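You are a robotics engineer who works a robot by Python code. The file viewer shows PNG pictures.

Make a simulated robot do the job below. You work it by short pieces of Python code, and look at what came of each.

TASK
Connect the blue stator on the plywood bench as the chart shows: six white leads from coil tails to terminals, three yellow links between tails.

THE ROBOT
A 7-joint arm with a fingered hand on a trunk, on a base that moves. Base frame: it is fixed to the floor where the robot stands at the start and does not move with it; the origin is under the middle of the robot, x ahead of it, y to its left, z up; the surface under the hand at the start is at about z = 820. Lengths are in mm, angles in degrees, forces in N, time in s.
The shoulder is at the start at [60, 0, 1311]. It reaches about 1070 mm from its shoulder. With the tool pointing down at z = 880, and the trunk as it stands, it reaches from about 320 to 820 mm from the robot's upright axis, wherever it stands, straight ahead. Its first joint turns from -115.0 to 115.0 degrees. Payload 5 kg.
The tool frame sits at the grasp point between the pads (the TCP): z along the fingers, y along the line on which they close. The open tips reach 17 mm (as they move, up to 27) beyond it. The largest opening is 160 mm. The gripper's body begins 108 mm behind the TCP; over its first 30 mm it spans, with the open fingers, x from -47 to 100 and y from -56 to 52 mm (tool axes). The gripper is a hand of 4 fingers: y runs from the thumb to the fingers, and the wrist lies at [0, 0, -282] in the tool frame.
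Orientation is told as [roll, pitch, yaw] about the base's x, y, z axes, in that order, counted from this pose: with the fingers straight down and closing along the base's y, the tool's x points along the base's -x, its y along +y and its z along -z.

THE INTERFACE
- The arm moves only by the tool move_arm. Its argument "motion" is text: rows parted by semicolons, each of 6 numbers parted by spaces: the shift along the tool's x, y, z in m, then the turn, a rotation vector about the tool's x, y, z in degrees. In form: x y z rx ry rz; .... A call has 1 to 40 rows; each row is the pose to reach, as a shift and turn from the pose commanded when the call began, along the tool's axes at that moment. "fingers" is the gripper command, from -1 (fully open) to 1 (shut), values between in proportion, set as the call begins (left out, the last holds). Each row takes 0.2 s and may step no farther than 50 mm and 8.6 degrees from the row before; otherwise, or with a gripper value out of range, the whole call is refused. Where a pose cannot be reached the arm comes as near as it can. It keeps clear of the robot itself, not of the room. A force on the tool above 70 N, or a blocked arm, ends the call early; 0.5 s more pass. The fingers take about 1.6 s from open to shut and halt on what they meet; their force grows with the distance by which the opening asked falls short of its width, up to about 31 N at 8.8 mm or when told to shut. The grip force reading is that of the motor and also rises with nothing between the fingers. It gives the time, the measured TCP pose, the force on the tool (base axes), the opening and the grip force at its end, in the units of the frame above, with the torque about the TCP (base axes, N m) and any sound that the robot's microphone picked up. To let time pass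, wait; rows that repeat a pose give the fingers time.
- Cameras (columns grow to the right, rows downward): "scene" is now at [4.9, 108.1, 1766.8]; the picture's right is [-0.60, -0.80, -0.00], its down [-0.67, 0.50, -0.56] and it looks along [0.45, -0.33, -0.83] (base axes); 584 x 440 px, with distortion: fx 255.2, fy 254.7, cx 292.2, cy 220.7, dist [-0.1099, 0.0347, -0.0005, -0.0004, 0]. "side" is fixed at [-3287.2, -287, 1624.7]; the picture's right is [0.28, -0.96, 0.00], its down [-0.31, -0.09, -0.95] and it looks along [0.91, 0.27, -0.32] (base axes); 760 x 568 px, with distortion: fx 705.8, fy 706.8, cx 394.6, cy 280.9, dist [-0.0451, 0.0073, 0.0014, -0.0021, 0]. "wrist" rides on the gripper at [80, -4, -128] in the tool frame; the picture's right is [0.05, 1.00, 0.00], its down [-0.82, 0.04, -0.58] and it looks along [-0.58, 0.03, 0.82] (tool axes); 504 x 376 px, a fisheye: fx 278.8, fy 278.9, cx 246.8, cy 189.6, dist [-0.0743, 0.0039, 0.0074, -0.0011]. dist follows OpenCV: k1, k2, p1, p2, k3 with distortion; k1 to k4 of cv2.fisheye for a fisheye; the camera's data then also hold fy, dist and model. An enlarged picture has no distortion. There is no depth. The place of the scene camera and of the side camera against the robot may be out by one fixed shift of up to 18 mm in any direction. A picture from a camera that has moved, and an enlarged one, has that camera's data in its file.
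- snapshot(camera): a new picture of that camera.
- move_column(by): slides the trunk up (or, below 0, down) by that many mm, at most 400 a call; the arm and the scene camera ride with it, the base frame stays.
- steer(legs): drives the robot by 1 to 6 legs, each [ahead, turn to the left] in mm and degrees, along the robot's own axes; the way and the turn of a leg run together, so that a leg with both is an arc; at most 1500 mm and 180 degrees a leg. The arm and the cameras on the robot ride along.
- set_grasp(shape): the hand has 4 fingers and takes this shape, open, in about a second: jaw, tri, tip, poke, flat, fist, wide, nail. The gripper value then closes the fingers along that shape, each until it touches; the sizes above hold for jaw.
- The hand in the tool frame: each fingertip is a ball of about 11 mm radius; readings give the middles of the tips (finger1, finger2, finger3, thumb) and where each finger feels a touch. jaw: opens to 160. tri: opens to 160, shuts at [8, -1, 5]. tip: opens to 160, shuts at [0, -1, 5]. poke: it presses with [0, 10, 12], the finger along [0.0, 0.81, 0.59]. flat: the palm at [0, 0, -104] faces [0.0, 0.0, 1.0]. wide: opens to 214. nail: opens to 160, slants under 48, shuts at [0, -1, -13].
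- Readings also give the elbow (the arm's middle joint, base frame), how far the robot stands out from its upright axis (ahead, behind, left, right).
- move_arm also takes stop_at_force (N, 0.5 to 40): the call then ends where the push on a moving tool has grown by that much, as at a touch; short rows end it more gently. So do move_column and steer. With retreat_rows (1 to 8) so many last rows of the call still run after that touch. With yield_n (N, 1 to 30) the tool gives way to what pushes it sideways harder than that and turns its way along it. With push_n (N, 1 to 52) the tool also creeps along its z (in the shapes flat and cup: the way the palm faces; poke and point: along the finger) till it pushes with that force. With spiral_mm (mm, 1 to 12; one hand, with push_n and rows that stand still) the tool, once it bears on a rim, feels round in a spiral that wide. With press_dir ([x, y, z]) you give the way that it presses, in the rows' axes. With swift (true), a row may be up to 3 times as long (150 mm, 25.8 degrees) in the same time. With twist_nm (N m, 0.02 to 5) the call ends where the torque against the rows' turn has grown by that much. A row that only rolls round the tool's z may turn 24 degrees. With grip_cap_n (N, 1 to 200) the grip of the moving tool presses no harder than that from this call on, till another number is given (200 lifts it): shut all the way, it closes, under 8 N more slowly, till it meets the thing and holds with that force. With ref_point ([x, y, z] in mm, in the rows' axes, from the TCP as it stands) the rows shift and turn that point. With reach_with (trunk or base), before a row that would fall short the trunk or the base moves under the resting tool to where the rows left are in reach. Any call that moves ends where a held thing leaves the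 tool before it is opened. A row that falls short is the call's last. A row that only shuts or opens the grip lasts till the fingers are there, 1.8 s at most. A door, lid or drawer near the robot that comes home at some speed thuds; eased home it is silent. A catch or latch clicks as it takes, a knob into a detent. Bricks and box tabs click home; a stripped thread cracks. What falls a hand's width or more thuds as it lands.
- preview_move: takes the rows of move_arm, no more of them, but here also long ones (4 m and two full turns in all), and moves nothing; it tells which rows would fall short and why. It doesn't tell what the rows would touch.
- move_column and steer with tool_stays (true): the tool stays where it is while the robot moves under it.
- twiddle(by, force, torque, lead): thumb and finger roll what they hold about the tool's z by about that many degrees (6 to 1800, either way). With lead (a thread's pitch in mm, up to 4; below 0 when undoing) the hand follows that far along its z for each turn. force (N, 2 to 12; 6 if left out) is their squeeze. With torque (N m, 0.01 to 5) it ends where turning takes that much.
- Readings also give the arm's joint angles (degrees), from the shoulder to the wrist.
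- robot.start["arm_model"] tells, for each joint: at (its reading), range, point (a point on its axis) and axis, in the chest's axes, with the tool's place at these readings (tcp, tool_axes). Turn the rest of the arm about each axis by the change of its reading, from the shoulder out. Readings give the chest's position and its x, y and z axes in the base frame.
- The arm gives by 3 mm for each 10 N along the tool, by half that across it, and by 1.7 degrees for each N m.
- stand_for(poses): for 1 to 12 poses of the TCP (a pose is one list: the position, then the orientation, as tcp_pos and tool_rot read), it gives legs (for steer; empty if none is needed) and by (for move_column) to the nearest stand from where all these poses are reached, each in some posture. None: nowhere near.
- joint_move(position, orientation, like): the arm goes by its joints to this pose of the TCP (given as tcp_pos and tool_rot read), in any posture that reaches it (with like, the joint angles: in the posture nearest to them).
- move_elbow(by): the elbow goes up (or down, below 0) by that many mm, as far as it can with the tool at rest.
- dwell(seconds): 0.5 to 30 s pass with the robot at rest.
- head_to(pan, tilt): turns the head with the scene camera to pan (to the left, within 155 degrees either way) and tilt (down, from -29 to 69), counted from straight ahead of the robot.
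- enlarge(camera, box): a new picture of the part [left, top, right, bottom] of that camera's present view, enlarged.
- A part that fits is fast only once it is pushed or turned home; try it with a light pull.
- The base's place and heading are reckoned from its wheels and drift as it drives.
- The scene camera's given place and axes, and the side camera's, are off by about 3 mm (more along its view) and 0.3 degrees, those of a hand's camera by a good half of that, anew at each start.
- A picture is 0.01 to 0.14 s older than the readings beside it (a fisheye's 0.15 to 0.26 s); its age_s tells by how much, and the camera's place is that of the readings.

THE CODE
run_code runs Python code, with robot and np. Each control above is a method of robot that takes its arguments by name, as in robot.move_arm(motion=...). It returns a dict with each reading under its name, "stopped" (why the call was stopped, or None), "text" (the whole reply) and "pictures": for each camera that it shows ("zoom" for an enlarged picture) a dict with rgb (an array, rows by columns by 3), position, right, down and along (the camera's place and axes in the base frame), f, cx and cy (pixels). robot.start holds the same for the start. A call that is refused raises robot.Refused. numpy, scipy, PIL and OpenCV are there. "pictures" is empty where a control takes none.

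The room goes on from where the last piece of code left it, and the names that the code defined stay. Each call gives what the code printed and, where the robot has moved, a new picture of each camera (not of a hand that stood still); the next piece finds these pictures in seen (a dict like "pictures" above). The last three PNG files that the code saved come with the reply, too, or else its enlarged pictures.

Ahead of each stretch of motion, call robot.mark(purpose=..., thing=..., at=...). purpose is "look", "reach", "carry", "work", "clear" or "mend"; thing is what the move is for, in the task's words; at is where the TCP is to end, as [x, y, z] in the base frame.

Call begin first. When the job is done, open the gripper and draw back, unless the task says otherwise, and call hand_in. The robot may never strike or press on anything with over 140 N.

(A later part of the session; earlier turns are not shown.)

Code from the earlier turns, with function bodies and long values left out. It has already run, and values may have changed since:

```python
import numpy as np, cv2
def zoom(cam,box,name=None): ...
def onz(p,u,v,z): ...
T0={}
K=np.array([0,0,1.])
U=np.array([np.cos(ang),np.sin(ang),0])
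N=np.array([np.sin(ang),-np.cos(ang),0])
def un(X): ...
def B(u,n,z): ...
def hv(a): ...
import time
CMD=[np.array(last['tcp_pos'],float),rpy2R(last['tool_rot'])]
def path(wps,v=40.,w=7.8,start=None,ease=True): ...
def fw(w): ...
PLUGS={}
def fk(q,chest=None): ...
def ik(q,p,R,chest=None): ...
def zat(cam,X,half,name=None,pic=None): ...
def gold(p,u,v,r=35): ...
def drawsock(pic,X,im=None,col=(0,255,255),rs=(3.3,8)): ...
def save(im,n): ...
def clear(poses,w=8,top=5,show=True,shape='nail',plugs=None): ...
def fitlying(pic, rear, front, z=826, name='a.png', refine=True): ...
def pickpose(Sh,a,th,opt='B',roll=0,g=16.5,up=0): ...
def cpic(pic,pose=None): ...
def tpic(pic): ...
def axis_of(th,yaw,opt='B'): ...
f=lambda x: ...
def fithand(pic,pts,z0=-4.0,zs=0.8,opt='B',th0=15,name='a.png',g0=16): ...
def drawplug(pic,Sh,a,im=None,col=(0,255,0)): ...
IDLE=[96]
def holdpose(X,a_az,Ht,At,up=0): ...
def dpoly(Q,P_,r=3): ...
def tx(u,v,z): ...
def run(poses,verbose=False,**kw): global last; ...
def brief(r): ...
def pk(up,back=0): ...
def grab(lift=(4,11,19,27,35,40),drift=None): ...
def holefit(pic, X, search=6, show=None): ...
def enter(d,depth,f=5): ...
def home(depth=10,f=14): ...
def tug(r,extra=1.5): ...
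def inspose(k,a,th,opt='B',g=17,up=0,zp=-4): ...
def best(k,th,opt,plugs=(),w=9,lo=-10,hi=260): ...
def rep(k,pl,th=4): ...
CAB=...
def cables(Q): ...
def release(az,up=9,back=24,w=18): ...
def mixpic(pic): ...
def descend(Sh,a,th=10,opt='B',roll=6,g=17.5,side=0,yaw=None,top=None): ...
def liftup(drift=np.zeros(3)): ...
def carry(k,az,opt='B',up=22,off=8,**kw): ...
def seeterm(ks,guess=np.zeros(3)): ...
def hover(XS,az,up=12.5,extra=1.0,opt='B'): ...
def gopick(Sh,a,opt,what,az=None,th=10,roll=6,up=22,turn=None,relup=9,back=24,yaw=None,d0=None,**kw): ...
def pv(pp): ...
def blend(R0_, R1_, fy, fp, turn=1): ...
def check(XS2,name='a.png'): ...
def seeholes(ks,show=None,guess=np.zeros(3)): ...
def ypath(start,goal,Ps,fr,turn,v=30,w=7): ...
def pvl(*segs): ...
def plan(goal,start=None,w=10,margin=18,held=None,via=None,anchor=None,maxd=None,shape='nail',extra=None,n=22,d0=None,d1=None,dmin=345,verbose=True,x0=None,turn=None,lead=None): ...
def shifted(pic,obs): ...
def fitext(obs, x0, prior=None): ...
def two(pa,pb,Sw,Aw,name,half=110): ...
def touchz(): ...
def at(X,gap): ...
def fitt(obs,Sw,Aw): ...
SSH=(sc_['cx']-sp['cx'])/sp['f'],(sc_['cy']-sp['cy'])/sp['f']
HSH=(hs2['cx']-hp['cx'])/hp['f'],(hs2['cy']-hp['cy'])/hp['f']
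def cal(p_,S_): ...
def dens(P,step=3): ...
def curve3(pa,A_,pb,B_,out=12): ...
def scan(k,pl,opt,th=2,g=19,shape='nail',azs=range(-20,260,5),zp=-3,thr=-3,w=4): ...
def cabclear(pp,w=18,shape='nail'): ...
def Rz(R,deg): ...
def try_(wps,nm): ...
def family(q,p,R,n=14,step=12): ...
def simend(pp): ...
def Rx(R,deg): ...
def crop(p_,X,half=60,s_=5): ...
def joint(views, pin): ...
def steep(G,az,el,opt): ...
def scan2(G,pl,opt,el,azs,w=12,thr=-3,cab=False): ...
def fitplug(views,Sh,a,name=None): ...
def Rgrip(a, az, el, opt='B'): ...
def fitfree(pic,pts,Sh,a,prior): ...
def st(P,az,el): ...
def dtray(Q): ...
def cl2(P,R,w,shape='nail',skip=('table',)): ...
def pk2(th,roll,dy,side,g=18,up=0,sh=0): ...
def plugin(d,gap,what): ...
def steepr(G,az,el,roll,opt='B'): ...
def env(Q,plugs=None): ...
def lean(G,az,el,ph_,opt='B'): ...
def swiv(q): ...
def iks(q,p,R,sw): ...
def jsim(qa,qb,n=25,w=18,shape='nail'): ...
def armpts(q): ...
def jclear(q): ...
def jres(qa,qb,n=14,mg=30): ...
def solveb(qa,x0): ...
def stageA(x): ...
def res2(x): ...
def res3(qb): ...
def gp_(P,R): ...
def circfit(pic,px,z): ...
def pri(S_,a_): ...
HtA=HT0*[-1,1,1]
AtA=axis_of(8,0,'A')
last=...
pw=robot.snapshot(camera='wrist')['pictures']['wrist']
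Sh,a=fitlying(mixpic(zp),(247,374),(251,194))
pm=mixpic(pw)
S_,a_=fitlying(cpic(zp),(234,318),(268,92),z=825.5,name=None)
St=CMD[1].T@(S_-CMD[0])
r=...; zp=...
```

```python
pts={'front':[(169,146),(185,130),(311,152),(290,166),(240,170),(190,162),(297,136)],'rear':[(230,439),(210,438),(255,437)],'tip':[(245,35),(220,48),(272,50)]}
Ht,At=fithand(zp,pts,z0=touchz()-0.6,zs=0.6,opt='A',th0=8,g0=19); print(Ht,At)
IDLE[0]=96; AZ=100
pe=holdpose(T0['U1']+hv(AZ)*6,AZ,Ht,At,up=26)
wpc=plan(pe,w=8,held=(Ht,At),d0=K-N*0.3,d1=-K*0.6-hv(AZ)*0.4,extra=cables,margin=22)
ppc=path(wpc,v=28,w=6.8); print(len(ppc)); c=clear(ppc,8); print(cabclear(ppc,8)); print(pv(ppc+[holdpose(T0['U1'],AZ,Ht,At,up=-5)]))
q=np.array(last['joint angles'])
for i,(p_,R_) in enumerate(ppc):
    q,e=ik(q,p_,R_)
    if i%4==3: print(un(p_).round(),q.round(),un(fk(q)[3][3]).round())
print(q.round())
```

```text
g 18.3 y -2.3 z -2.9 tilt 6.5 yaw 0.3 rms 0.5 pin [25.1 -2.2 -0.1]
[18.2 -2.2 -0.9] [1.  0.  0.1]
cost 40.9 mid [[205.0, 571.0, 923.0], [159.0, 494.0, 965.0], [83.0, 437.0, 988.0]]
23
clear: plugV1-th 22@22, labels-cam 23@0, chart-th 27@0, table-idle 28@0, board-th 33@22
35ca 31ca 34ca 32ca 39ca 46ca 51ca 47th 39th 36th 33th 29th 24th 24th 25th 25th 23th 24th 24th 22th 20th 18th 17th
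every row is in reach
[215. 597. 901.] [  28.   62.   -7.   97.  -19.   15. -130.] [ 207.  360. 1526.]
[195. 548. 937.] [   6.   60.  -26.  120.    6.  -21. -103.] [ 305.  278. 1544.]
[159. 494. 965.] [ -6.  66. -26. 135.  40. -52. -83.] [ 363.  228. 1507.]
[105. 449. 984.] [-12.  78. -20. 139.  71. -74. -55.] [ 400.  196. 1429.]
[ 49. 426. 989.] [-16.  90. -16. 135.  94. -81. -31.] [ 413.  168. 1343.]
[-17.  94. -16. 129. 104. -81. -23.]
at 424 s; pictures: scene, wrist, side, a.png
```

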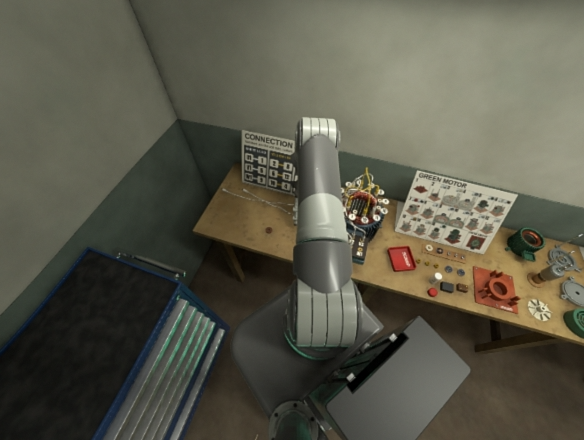

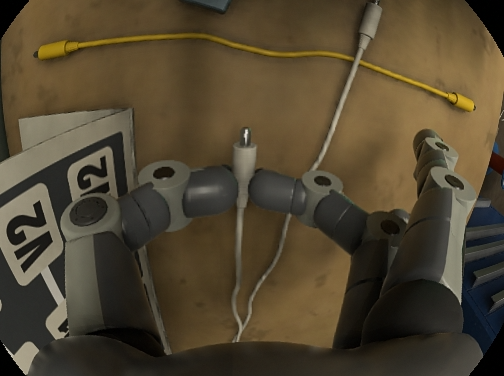

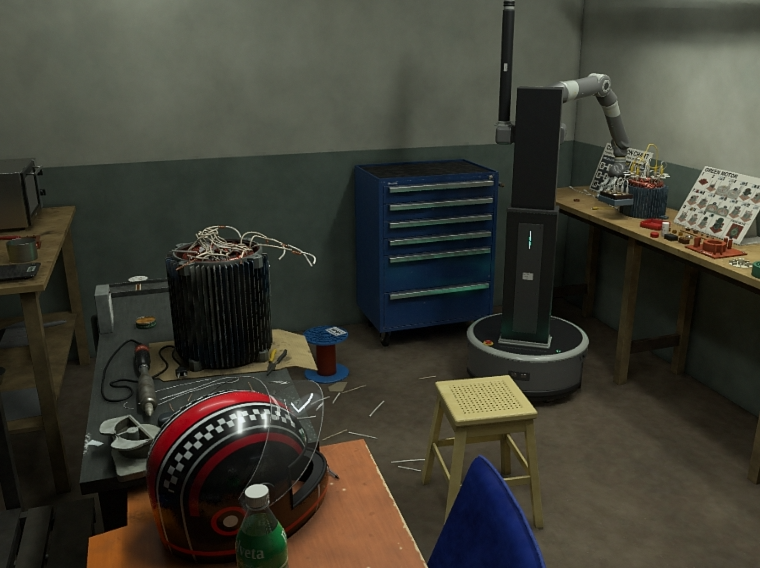

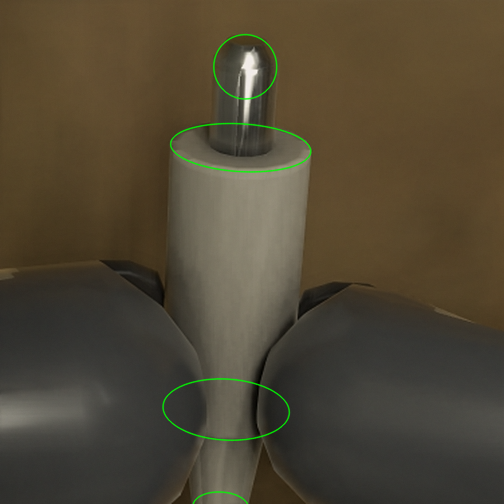

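```python
r=run(ppc,fingers=1,grip_cap_n=20); time.sleep(0.5)
zp=zoom('wrist',[205,122,289,206],'a.png'); Sw=CMD[0]+CMD[1]@Ht; Aw=CMD[1]@At
zh=zat('scene',T0['U1']+K*10,20,'b.png'); zs=zat('side',T0['U1']+K*15,14,'c.png')
```

```text
t 429.4 un [ 39.3 427.3 982.6] err [ 1.5 -1.3 -0.1] rot [-0.1 -0.2  0.2] F [0.2, 0.1, -0.2] w 1.1 g 20.6 elbow [ 411.  158. 1313.] q [-18.  94. -16. 129. 104. -80. -23.] 
    ['touch: [-, [2.6, 3.8, -2.5], -, [3.6, -6.4, -2.7]]']
at 430 s; pictures: scene, wrist, side, a.png, b.png, c.png
```

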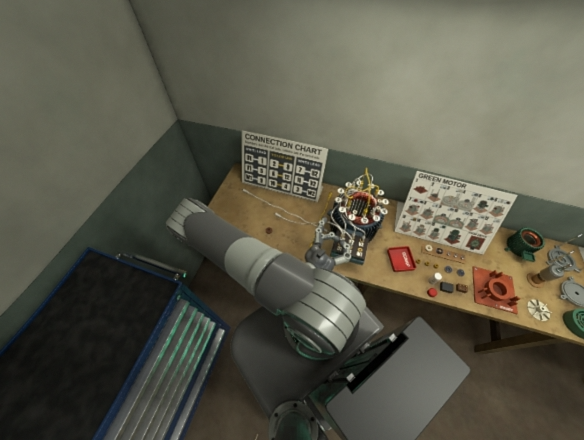

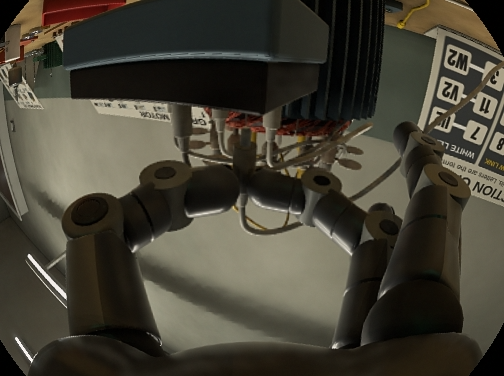

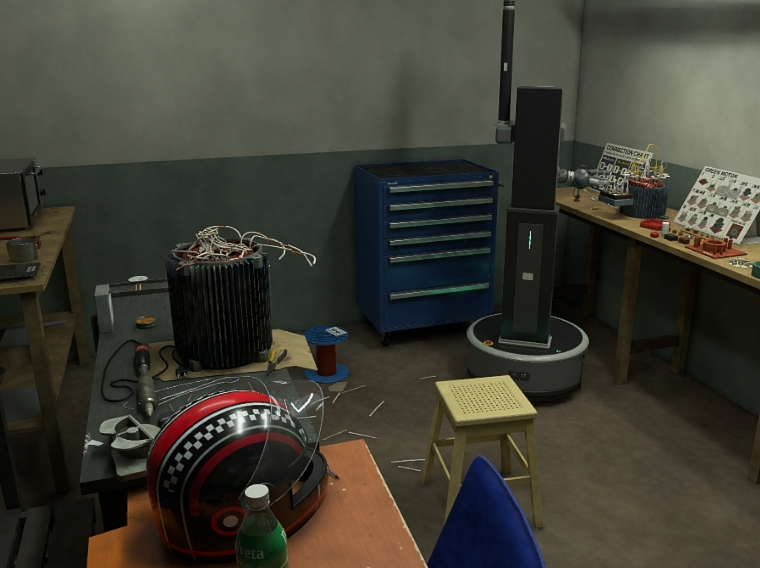

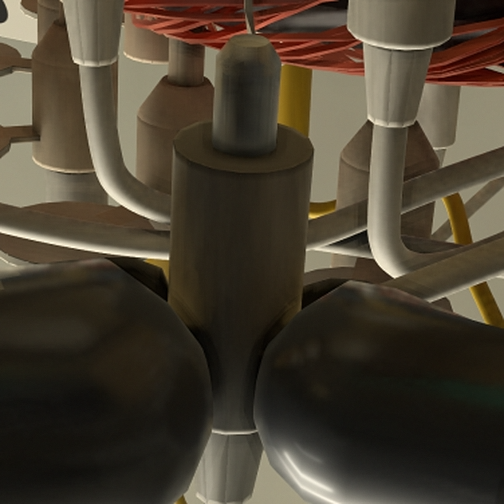

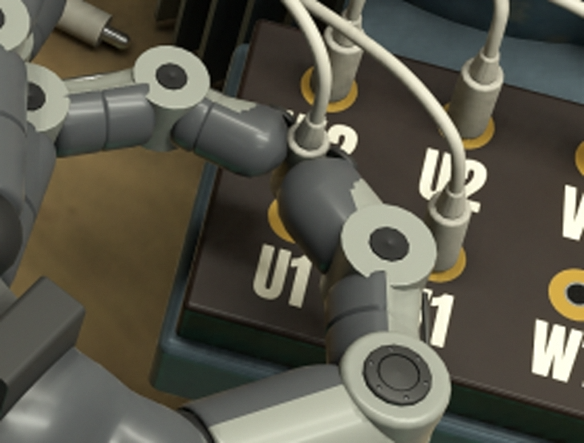

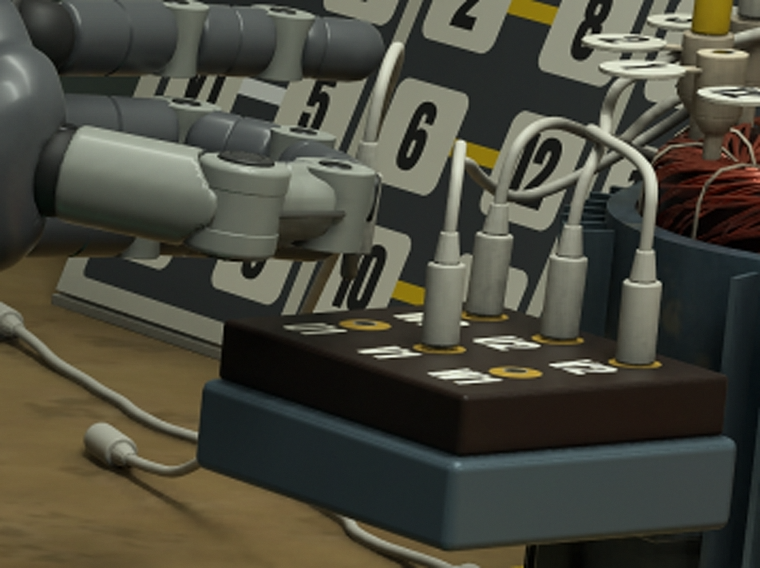

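```python
pts={'front':[(173,147),(188,128),(314,152),(292,168),(242,172),(192,163),(298,135)],'rear':[(232,434),(214,433),(254,432)],'tip':[(247,33),(222,46),(275,50)]}
Ht,At=fithand(zp,pts,z0=touchz()-0.6,zs=0.6,opt='A',th0=7,g0=18.3,name=None); Sw=CMD[0]+CMD[1]@Ht; Aw=CMD[1]@At; print(un(Sw-T0['U1']),un(Aw*100))
zw=zoom('wrist',[160,85,300,185]); cw=cpic(zw); im=zw['rgb']
for k in ('V1','W2','U2'): im=drawplug(cw,T0[k],-K,im.copy())
save(cv2.resize(im,None,fx=2,fy=2,interpolation=cv2.INTER_CUBIC),'a.png')
hs=shifted(zh,[(T0['W1'],gold(zh,578,293))]) if False else cal(zh,HSH); ss=cal(zs,SSH)
ims=[]
for p_ in (hs,ss):
    c_=crop(p_,T0['U1']+K*22-U*12,130,3); im=drawplug(c_,Sw,Aw)
    for k in ('V1','W2'): im=drawplug(c_,T0[k],-K,im,col=(255,0,255))
    for k in ('U1','V1','W2','W1'): im=drawsock(c_,T0[k],im,rs=(8,))
    ims.append((c_,im))
save(ims[0][1],'b.png'); save(ims[1][1],'c.png')
```

```text
g 18.5 y -2.2 z -2.4 tilt 3.8 yaw 0.5 rms 0.8 pin [25.4 -2.  -0.7]
[ 2.9 -5.7 25.8] [  2.2  -4.  -99.9]
at 430 s; pictures: a.png, b.png, c.png
```

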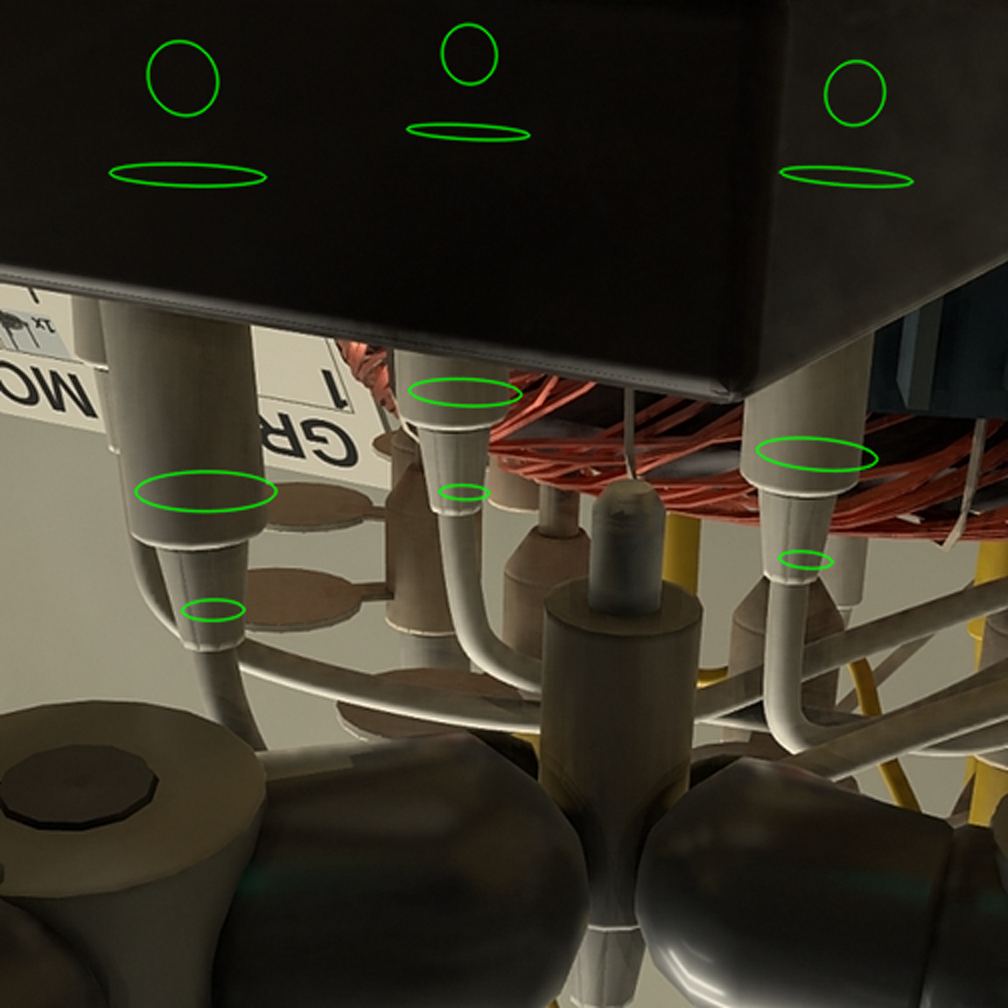

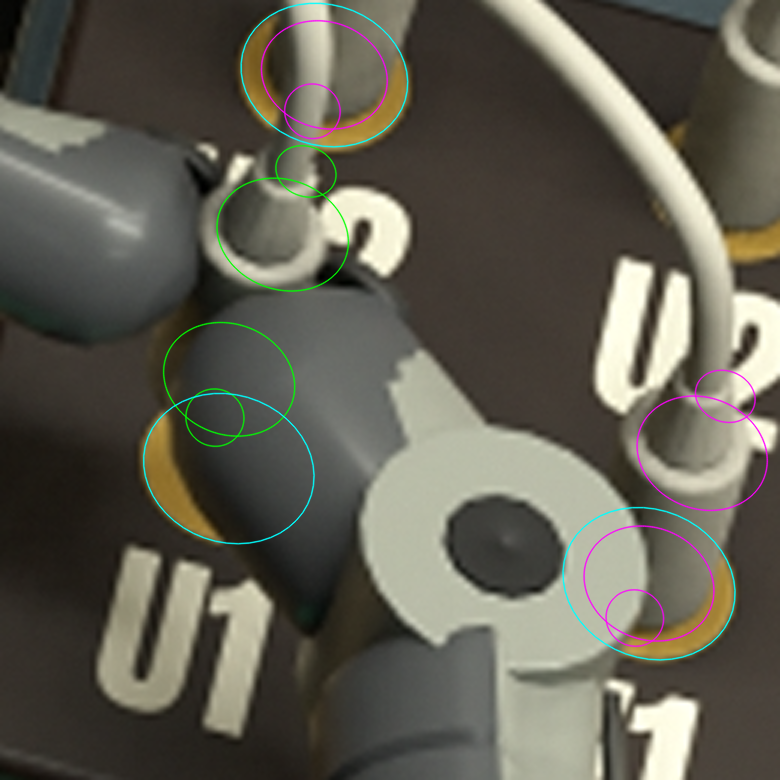

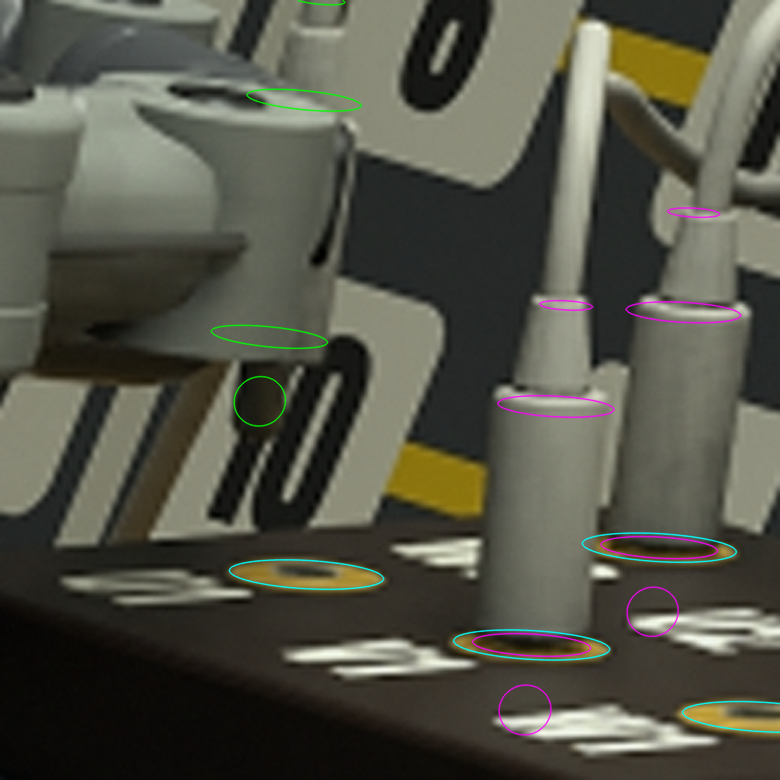

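```python
ch_,cs_=ims[0][0],ims[1][0]
obs=[(ch_,-25.8,np.array([264,231]),0.1),(cs_,7,np.array([259.5,424]),np.array([0.1,0.02])),(cs_,-36.6,np.array([318,30]),np.array([0.03,0.1]))]
o1=fitt(obs,Sw,Aw)
yv=CMD[1][:,1]; print('along tool y',o1@yv,'(wrist says 1.6)')
off=o1+yv*(1.6-o1@yv)*0.5; print(un(off))
XS=T0['U1']-off
r=hover(XS,AZ,up=13,extra=0.0,opt='A')
zp=zoom('wrist',[205,122,289,206]); Sw=CMD[0]+CMD[1]@Ht; Aw=CMD[1]@At
hs=cal(zat('scene',T0['U1']+K*10,20),HSH); ss=cal(zat('side',T0['U1']+K*15,14),SSH); ims=[]
for p_,hf in ((hs,110),(ss,90)):
    c_=crop(p_,T0['U1']+K*20,hf,4); im=drawplug(c_,Sw+off,Aw)
    for k in ('U1','V1','W2'): im=drawsock(c_,T0[k],im,rs=(8,))
    ims.append((c_,im))
save(ims[0][1],'b.png'); save(np.hstack([ims[1][0]['rgb'],ims[1][1]]),'c.png'); save(drawplug(tpic(zp),Ht,At),'a.png')
```

```text
res [-0.1  0.1  0.2  0.1  0.1 -0.1] offset [ 1.6  1.7 -3.5]
along tool y 2.172744749587197 (wrist says 1.6)
[ 1.3  1.6 -3.5]
t 430.7 un [ 35.  431.5 973.2] err [ 1.  -0.5 -0.4] rot [0.2 0.2 0.1] F [-0.1, 0.8, -0.5] w 1.1 g 20.0 elbow [ 406.  158. 1295.] q [-18.  98. -16. 126. 107. -81. -24.] 
    ['touch: [-, [2.8, 4.5, -2.7], -, [3.7, -6.5, -3.2]]']
at 431 s; pictures: scene, wrist, side, b.png, c.png, a.png
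```

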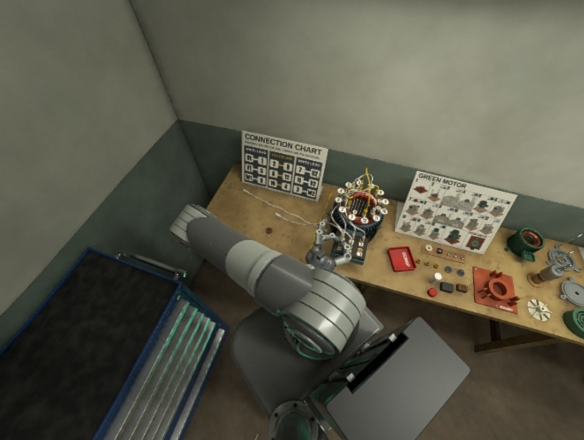

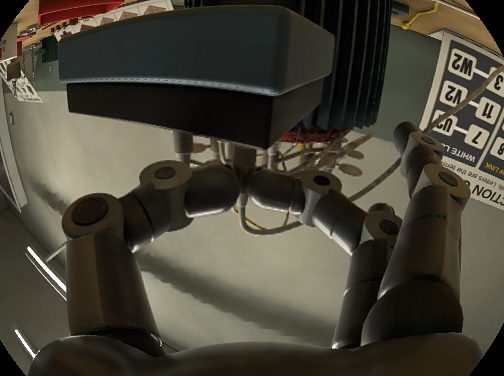

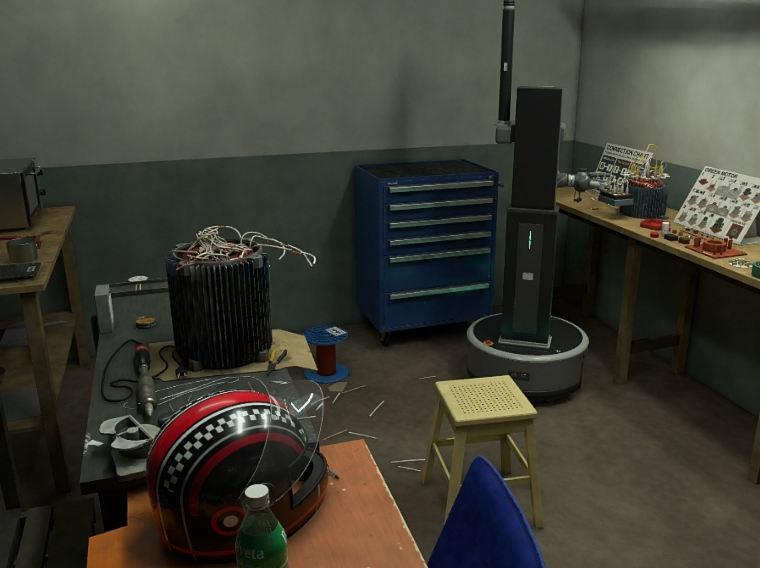

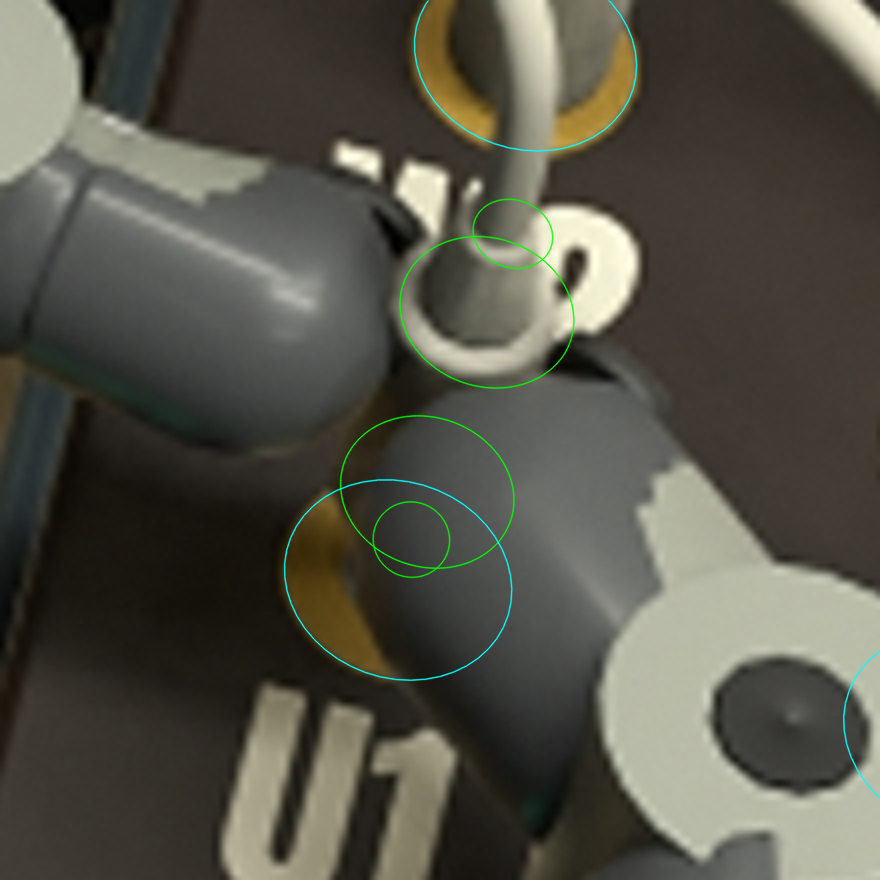

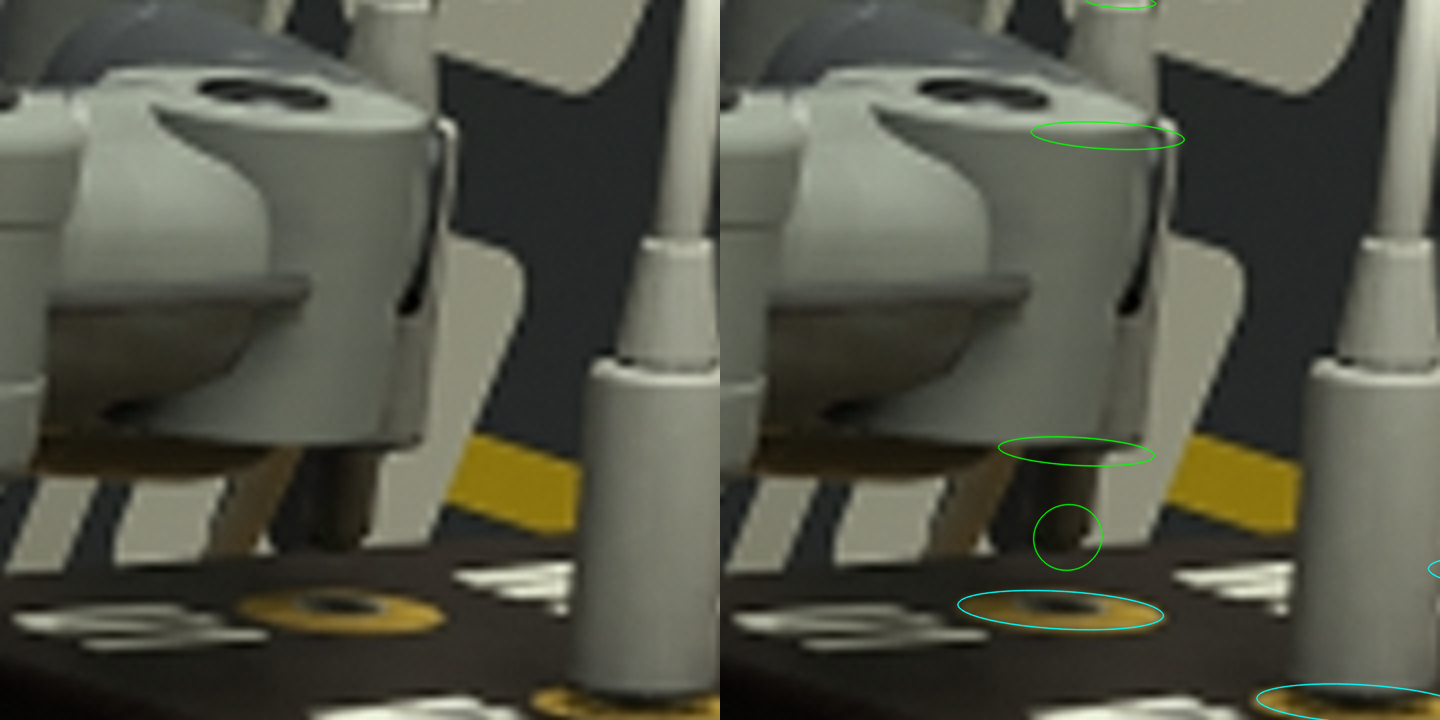

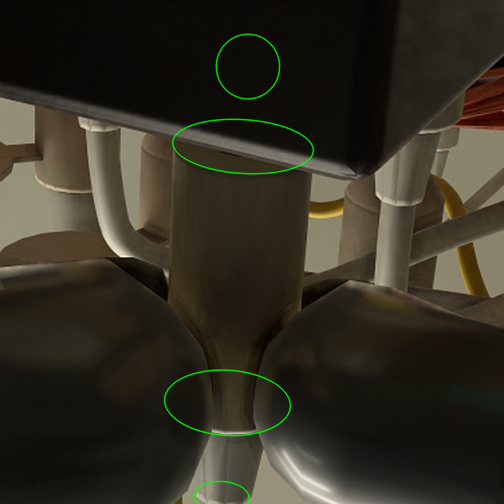

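```python
pin=Sw+off+7*Aw
e=joint([(ims[0][0],pin,(-8,-8)),(ims[1][0],pin,(-11,-10))],pin)
d=(T0['U1']-pin-e)*[1,1,0]; gap=(pin+e-T0['U1'])[2]; print(un(d),gap)
if np.linalg.norm(d)<2.5:
    r,ok=plugin(d,gap,'white lead U1-1 into terminal U1'); print(ok)
    ss=cal(zat('side',T0['U1']+K*15,14),SSH); save(crop(ss,T0['U1']+K*20,110,3)['rgb'],'c.png')
    zh=zat('scene',B(280,520,850),70,'a.png')
```

```text
pin is off by [ 0.8 -0.3  0.8] res [-0.2  0.2  0.2 -0.1]
[-0.8  0.3 -0. ] 6.789271034547369
t 433.1 un [ 32.7 431.4 966.7] err [-0.6 -0.8 -0. ] rot [0.3 0.2 0.1] F [0.9, -0.3, -0.9] w 1.1 g 19.7 elbow [ 405.  154. 1289.] q [-18.  98. -16. 125. 107. -81. -24.] STOP stopped in row 9: the force on the tool changed by as much as was aske
    ['touch: [-, [3.4, 4.3, -3.5], -, [3.5, -7.0, -3.0]]']
went [-0.8  0.3 -6.9]
pin in by about 2.8
t 435.6 un [ 33.6 431.7 959.1] err [ 0.3 -0.6  5.6] rot [-0.1 -0.2  0.1] F [-0.1, 0.6, 12.5] w 1.1 g 19.8 elbow [ 404.  154. 1281.] q [-18. 100. -16. 123. 108. -81. -24.] 
    ['touch: [-, [2.8, 4.2, -2.3], -, [3.6, -6.9, -2.9]]', 'heard: snap']
went [  0.    0.  -13.2]
t 436.5 un [ 34.  430.9 960.1] err [ 0.7 -1.4  0.6] rot [-0.  -0.2  0.1] F [0.0, -0.2, -6.4] w 1.3 g 19.9 elbow [ 405.  149. 1282.] q [-18. 100. -16. 123. 108. -81. -24.] 
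    ['mean force: [0.04, -1.29, -6.95]', 'touch: [-, [2.9, 4.2, -2.9], -, [2.9, -6.7, -2.9]]']
True
at 437 s; pictures: scene, wrist, side, c.png, a.png
```

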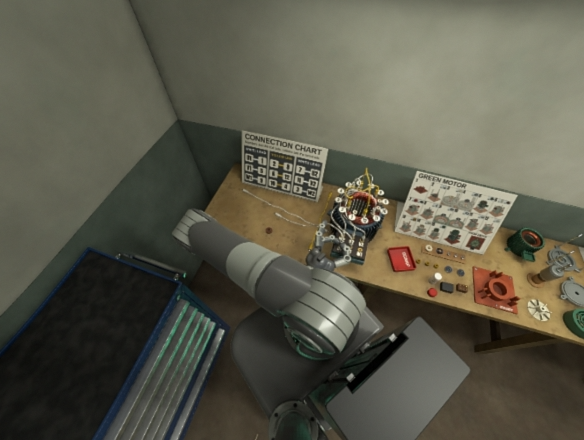

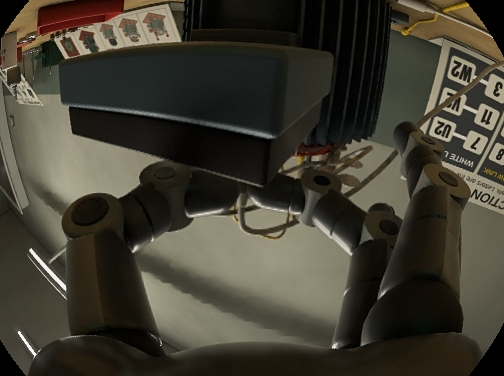

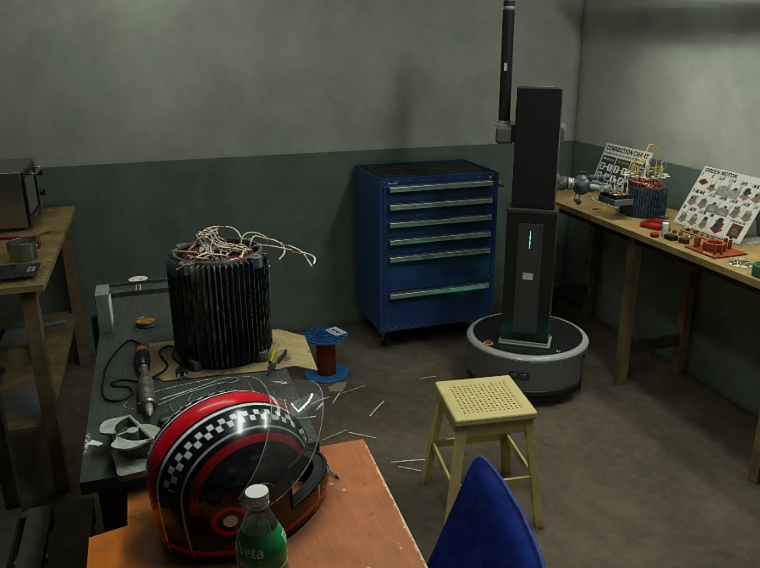

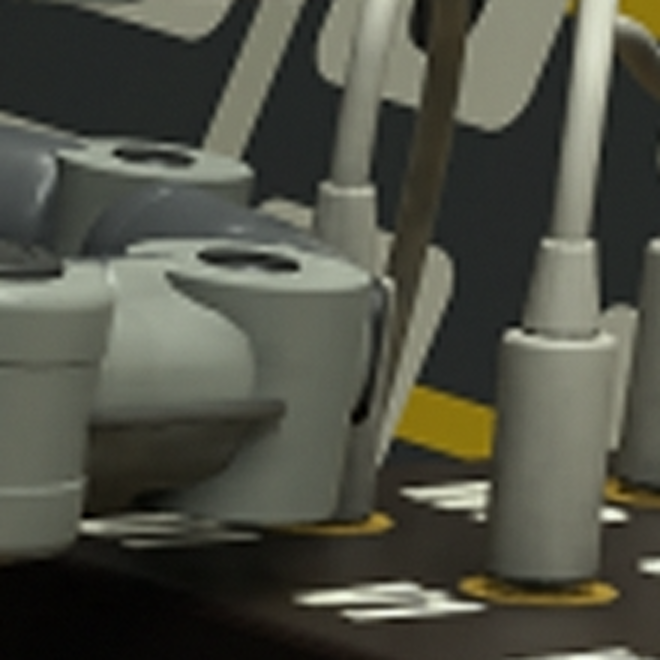

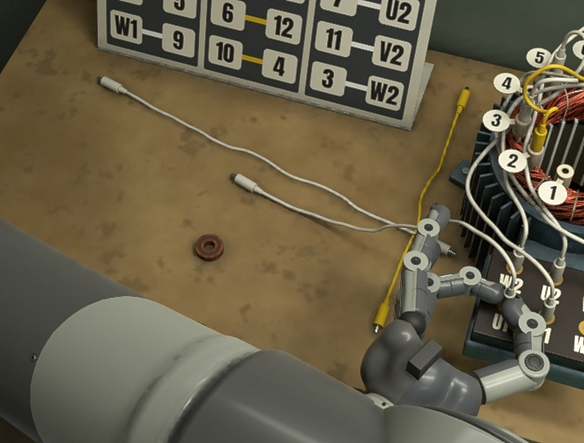

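```python
PLUGS['U1']=1; zhc=cal(zh,HSH); Sf,af=fitlying(zhc,(254,188),(237,178),name=None)
IDLE[0]=96
for opt in 'BA':
    for th in (2,6,10,15,20):
        o=[]
        for az in range(60,150,5):
            Ht_=np.array([-19 if opt=='B' else 19,-2.2,-2.8]); A_=axis_of(th,0,opt); Ht_=np.array([0,-2.2,-2.8])+A_*19
            P,R=holdpose(T0[1],az,Ht_,A_); c=cl2(P,R,2)
            if c[0][0]>-2: o.append('%d:%.1f(%s-%s) c%s'%(az,*c[0],cabclear([(P,R)],2)))
        print(opt,th,' | '.join(o))
zh2=zat('scene',B(0,560,1020),32,'a.png')
```

```text
shoulder [366.8 564.5 826. ] dir 16.4
B 2 100:-0.1(plug2-th) c5th | 105:2.9(plug2-th) c8th | 110:-1.3(labels-idle) c10th
B 6 100:-0.2(plug2-th) c5th | 105:2.8(plug2-th) c7th | 110:0.4(labels-idle) c10th
B 10 100:-0.3(plug2-th) c4th | 105:2.7(plug2-th) c6th | 110:2.1(labels-idle) c9th
B 15 100:-0.6(plug2-th) c3th | 105:2.4(plug2-th) c5th | 110:4.2(labels-idle) c8th
B 20 100:-1.0(plug2-th) c2th | 105:2.0(plug2-th) c5th | 110:5.0(plug2-th) c7th | 115:-0.5(labels-idle) c6f2
A 2 
A 6 110:-1.6(plugU1-cam) c2id | 120:0.5(plug12-th) c5id
A 10 110:0.5(labels-idle) c3id | 115:3.0(plugU1-cam) c4id | 120:0.4(plug12-th) c5th
A 15 110:2.6(labels-idle) c3id | 115:3.1(plug12-th) c4id | 120:0.1(plug12-th) c4th
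A 20 105:-1.9(labels-idle) c2id | 110:4.7(labels-idle) c4id | 115:2.7(plug12-th) c5id | 120:-0.3(plug12-th) c2th
at 437 s; pictures: a.png
```

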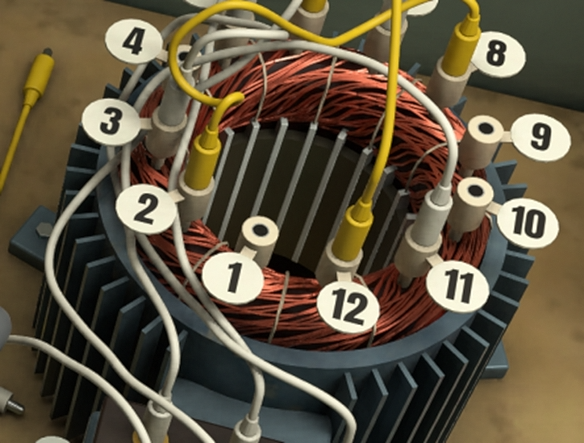

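```python
IDLE[0]=125
CAB['L6']=np.array([(34,431,976),(45,435,1000),(80,455,985),(120,480,930),(170,505,860),(230,530,824),(300,548,823)])
rel=release(AZ,up=9,back=24); p0,Rc=rel[-1]
rel2=rel+[(p0+hv(AZ)*14+K*8,Rc),(p0+hv(AZ)*26+K*20+U*4,Rc)]
pg=pickpose(Sf,hv(20),16,'B',6,g=18.5,up=24)
ex=lambda Q: np.min([dpoly(Q,c if k!='L6' else c[:5],6) for k,c in CAB.items()],0)
wp=plan(pg,start=rel2[-1],w=18,extra=ex,d0=K+hv(AZ)*0.4+U*0.3,d1=-K,margin=26)
pp=path(wp,start=rel2[-1],v=36,w=7.5); print(len(pp)); clear(pp,18); print(cabclear(rel2+pp,18)); print(pv(rel2+pp))
HtB=np.array([0,-2.2,-2.8])+axis_of(14,0,'B')*19; AtB=axis_of(14,0,'B'); IDLE[0]=96
pkf=pickpose(Sf,hv(20),16,'B',6,g=18.5,up=40); pe=holdpose(T0[1]+hv(109)*7,109,HtB,AtB,up=22)
wpc=plan(pe,start=pkf,w=8,held=(HtB,AtB),d0=K,d1=-K*0.5-hv(109)*0.5,extra=lambda Q: np.min([dpoly(Q,c,6) for k,c in CAB.items() if k!='L6'],0))
ppc=path(wpc,start=pkf,v=28,w=6.8); print(len(ppc)); clear(ppc,8); IDLE[0]=125
print(pvl(rel2,pp,[pkf],ppc,[holdpose(T0[1],109,HtB,AtB,up=-5)]))
q=np.array(last['joint angles'])
for i,(p_,R_) in enumerate(rel2+pp+[pkf]+ppc):
    q,e=ik(q,p_,R_)
    if i%6==5: print(un(p_).round(),q.round(),un(fk(q)[3][3]).round())
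print(q.round())
```

```text
cost 37.5 mid [[110.0, 411.0, 981.0], [213.0, 469.0, 946.0], [309.0, 531.0, 900.0]]
18
clear: table-th 24@17, plugU1-th 44@3, board-f2 46@0, plugV1-th 68@0, plugW2-th 76@4
11f2 11f2 11f2 12f2 16f2 22f2 33f2 44f2 45f2 47th 42th 36th 31th 27th 30th 37th 48th 64th 81th 87ca 75th 64th 56th 51th 47th 44th
every row is in reach
cost 42.1 mid [[287.0, 551.0, 964.0], [175.0, 538.0, 1043.0], [63.0, 529.0, 1078.0]]
20
clear: labels-idle 14@19, plug2-th 15@19, plug12-f2 16@19, tails-th 34@19, table-idle 39@0
every row is in reach
[ 43. 411. 968.] [-21.  98. -13. 125. 111. -82. -25.] [ 412.  138. 1293.]
[107. 409. 981.] [-18.  84. -13. 138.  87. -81. -34.] [ 418.  156. 1387.]
[248. 491. 932.] [ -3.  68. -25. 131.  21. -61. -59.] [ 356.  246. 1496.]
[347. 556. 863.] [ 22.  69. -12.  93. -90. -28. -21.] [ 246.  355. 1485.]
[329. 556. 917.] [   8.   67.  -27.   91. -114.  -40.    2.] [ 306.  300. 1505.]
[ 206.  542. 1025.] [ -19.   63.  -50.  112. -135.  -26.   -3.] [ 383.  164. 1534.]
[  63.  529. 1078.] [ -30.   77.  -54.  135. -151.   16.  -20.] [ 427.   98. 1448.]
[ -31.  104.  -46.  139. -156.   55.  -22.]
at 437 s; pictures: scene, wrist, side
```

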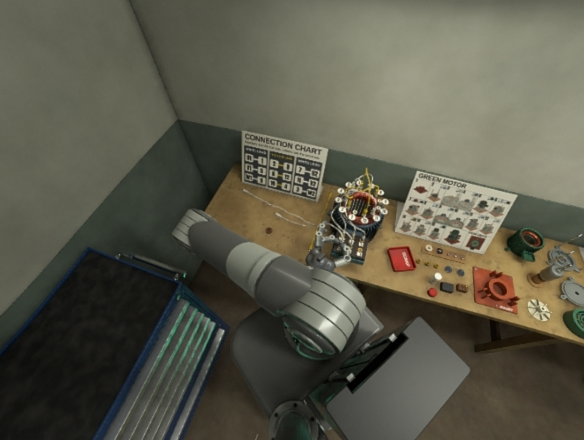

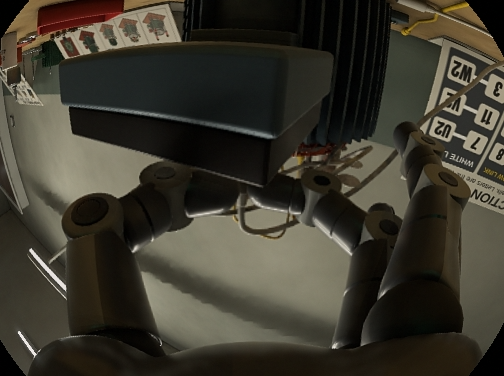

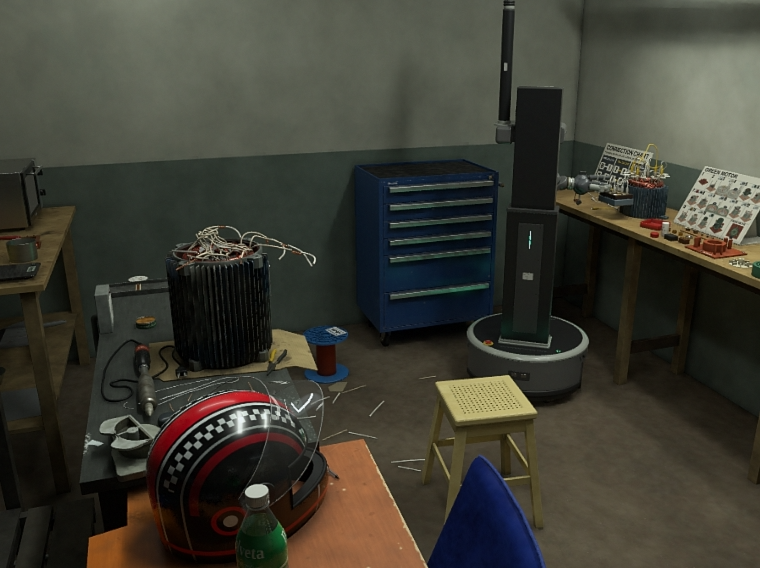

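```python
robot.mark(purpose='clear',thing='white lead U1-1, plug in terminal U1',at=[float(x) for x in rel2[-1][0]])
r=run(rel2,fingers=fw(18)); time.sleep(0.3)
zh=zat('scene',B(180,480,900),52,'a.png'); zs=zat('side',B(100,450,930),32,'b.png')
```

```text
t 439.6 un [ 57.7 389.  989.4] err [-0.8  2.   0.9] rot [-0.  -0.2  0.1] F [-0.3, -0.3, -0.1] w 18.0 g 0.0 elbow [ 423.  119. 1316.] q [-23.  94. -11. 129. 114. -83. -25.]
at 440 s; pictures: scene, wrist, side, a.png, b.png
```

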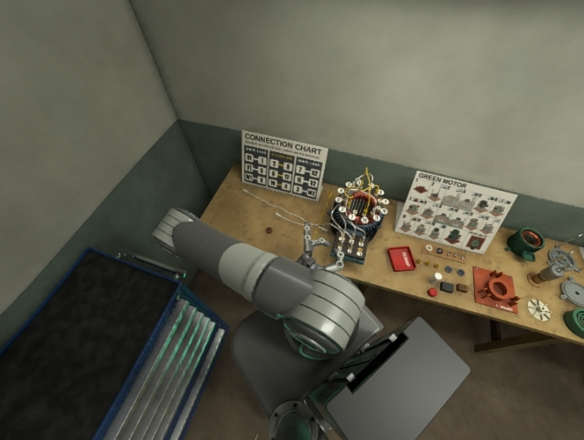

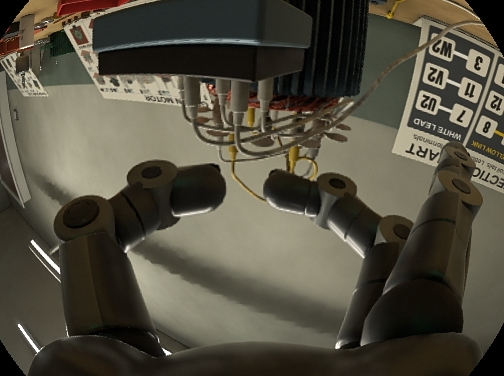

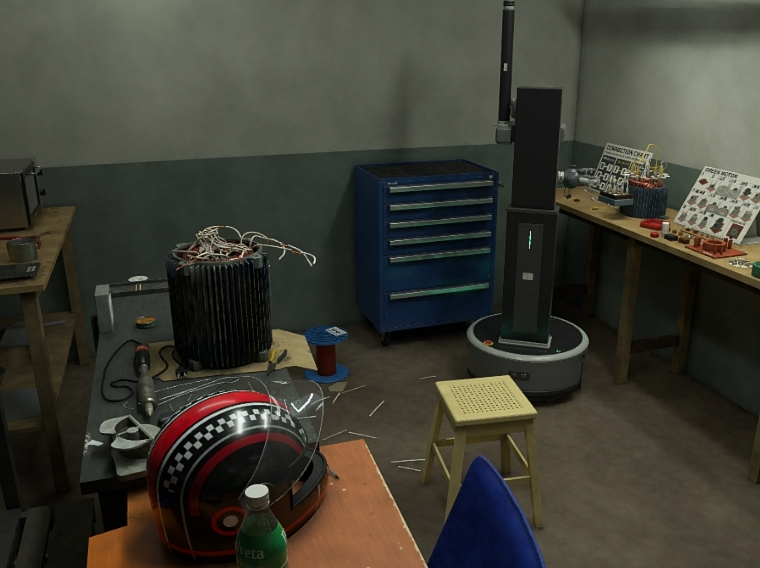

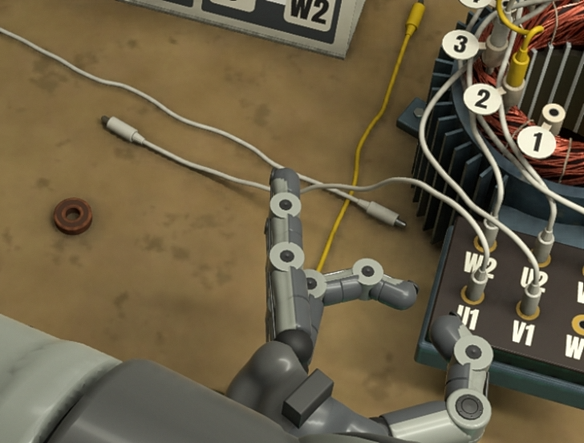

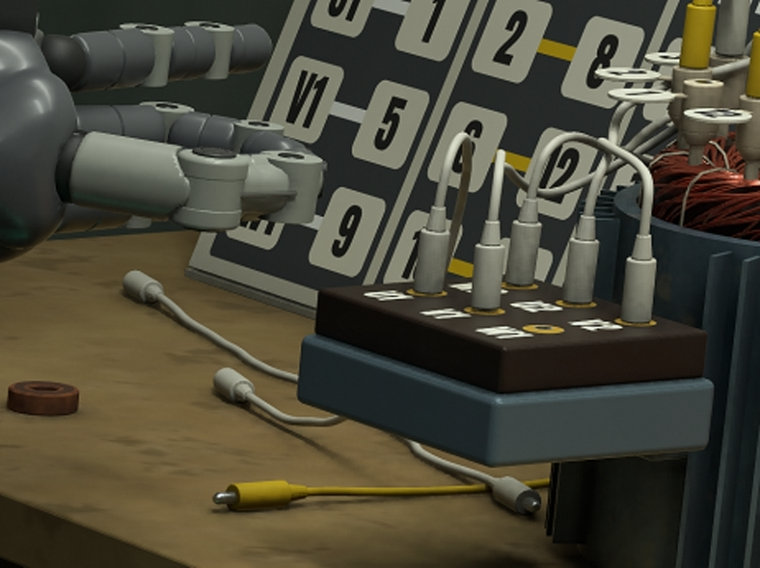

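```python
Sf,af=fitlying(cal(zh,HSH),(135,136),(110,124),name=None,refine=False)
pg=pickpose(Sf,hv(18),16,'B',7,g=18.5,up=26)
wp=plan(pg,w=18,extra=ex,d0=K*0.7+U,d1=-K,margin=26)
pp=path(wp,v=36,w=7.5); print(len(pp)); c=clear(pp,18); print(cabclear(pp,18)); t_=pv(pp); print(t_)
if 'every row' in t_ and c>10:
    robot.mark(purpose='reach',thing='white lead U1-1, far plug',at=[float(x) for x in pg[0]-K*26])
    r=run(pp); time.sleep(0.4); zp=zat('wrist',Sf-13*af,50,'a.png'); zs=zat('side',Sf,14,'b.png')
```

```text
shoulder [366.1 560.9 826. ] dir 23.5
cost 34.4 mid [[141.0, 418.0, 990.0], [235.0, 476.0, 951.0], [316.0, 531.0, 902.0]]
18
clear: table-th 26@17, board-th 51@0, plugU1-th 53@0, plugV1-th 72@0, chart-th 82@17
48f2 49th 46th 42th 39th 40th 44th 50th 61th 75th 91th 89th 76th 64th 56th 50th 44th 42th
every row is in reach
t 443.5 un [350.3 554.6 847.7] err [ 0.2  0.7 -0.2] rot [ 0.  -0.  -0.1] F [-0.2, -0.6, 0.6] w 18.0 g 0.1 elbow [ 298.  330. 1434.] q [ 12.  77. -28.  84. -86. -49.  -4.]
at 444 s; pictures: scene, wrist, side, a.png, b.png
```

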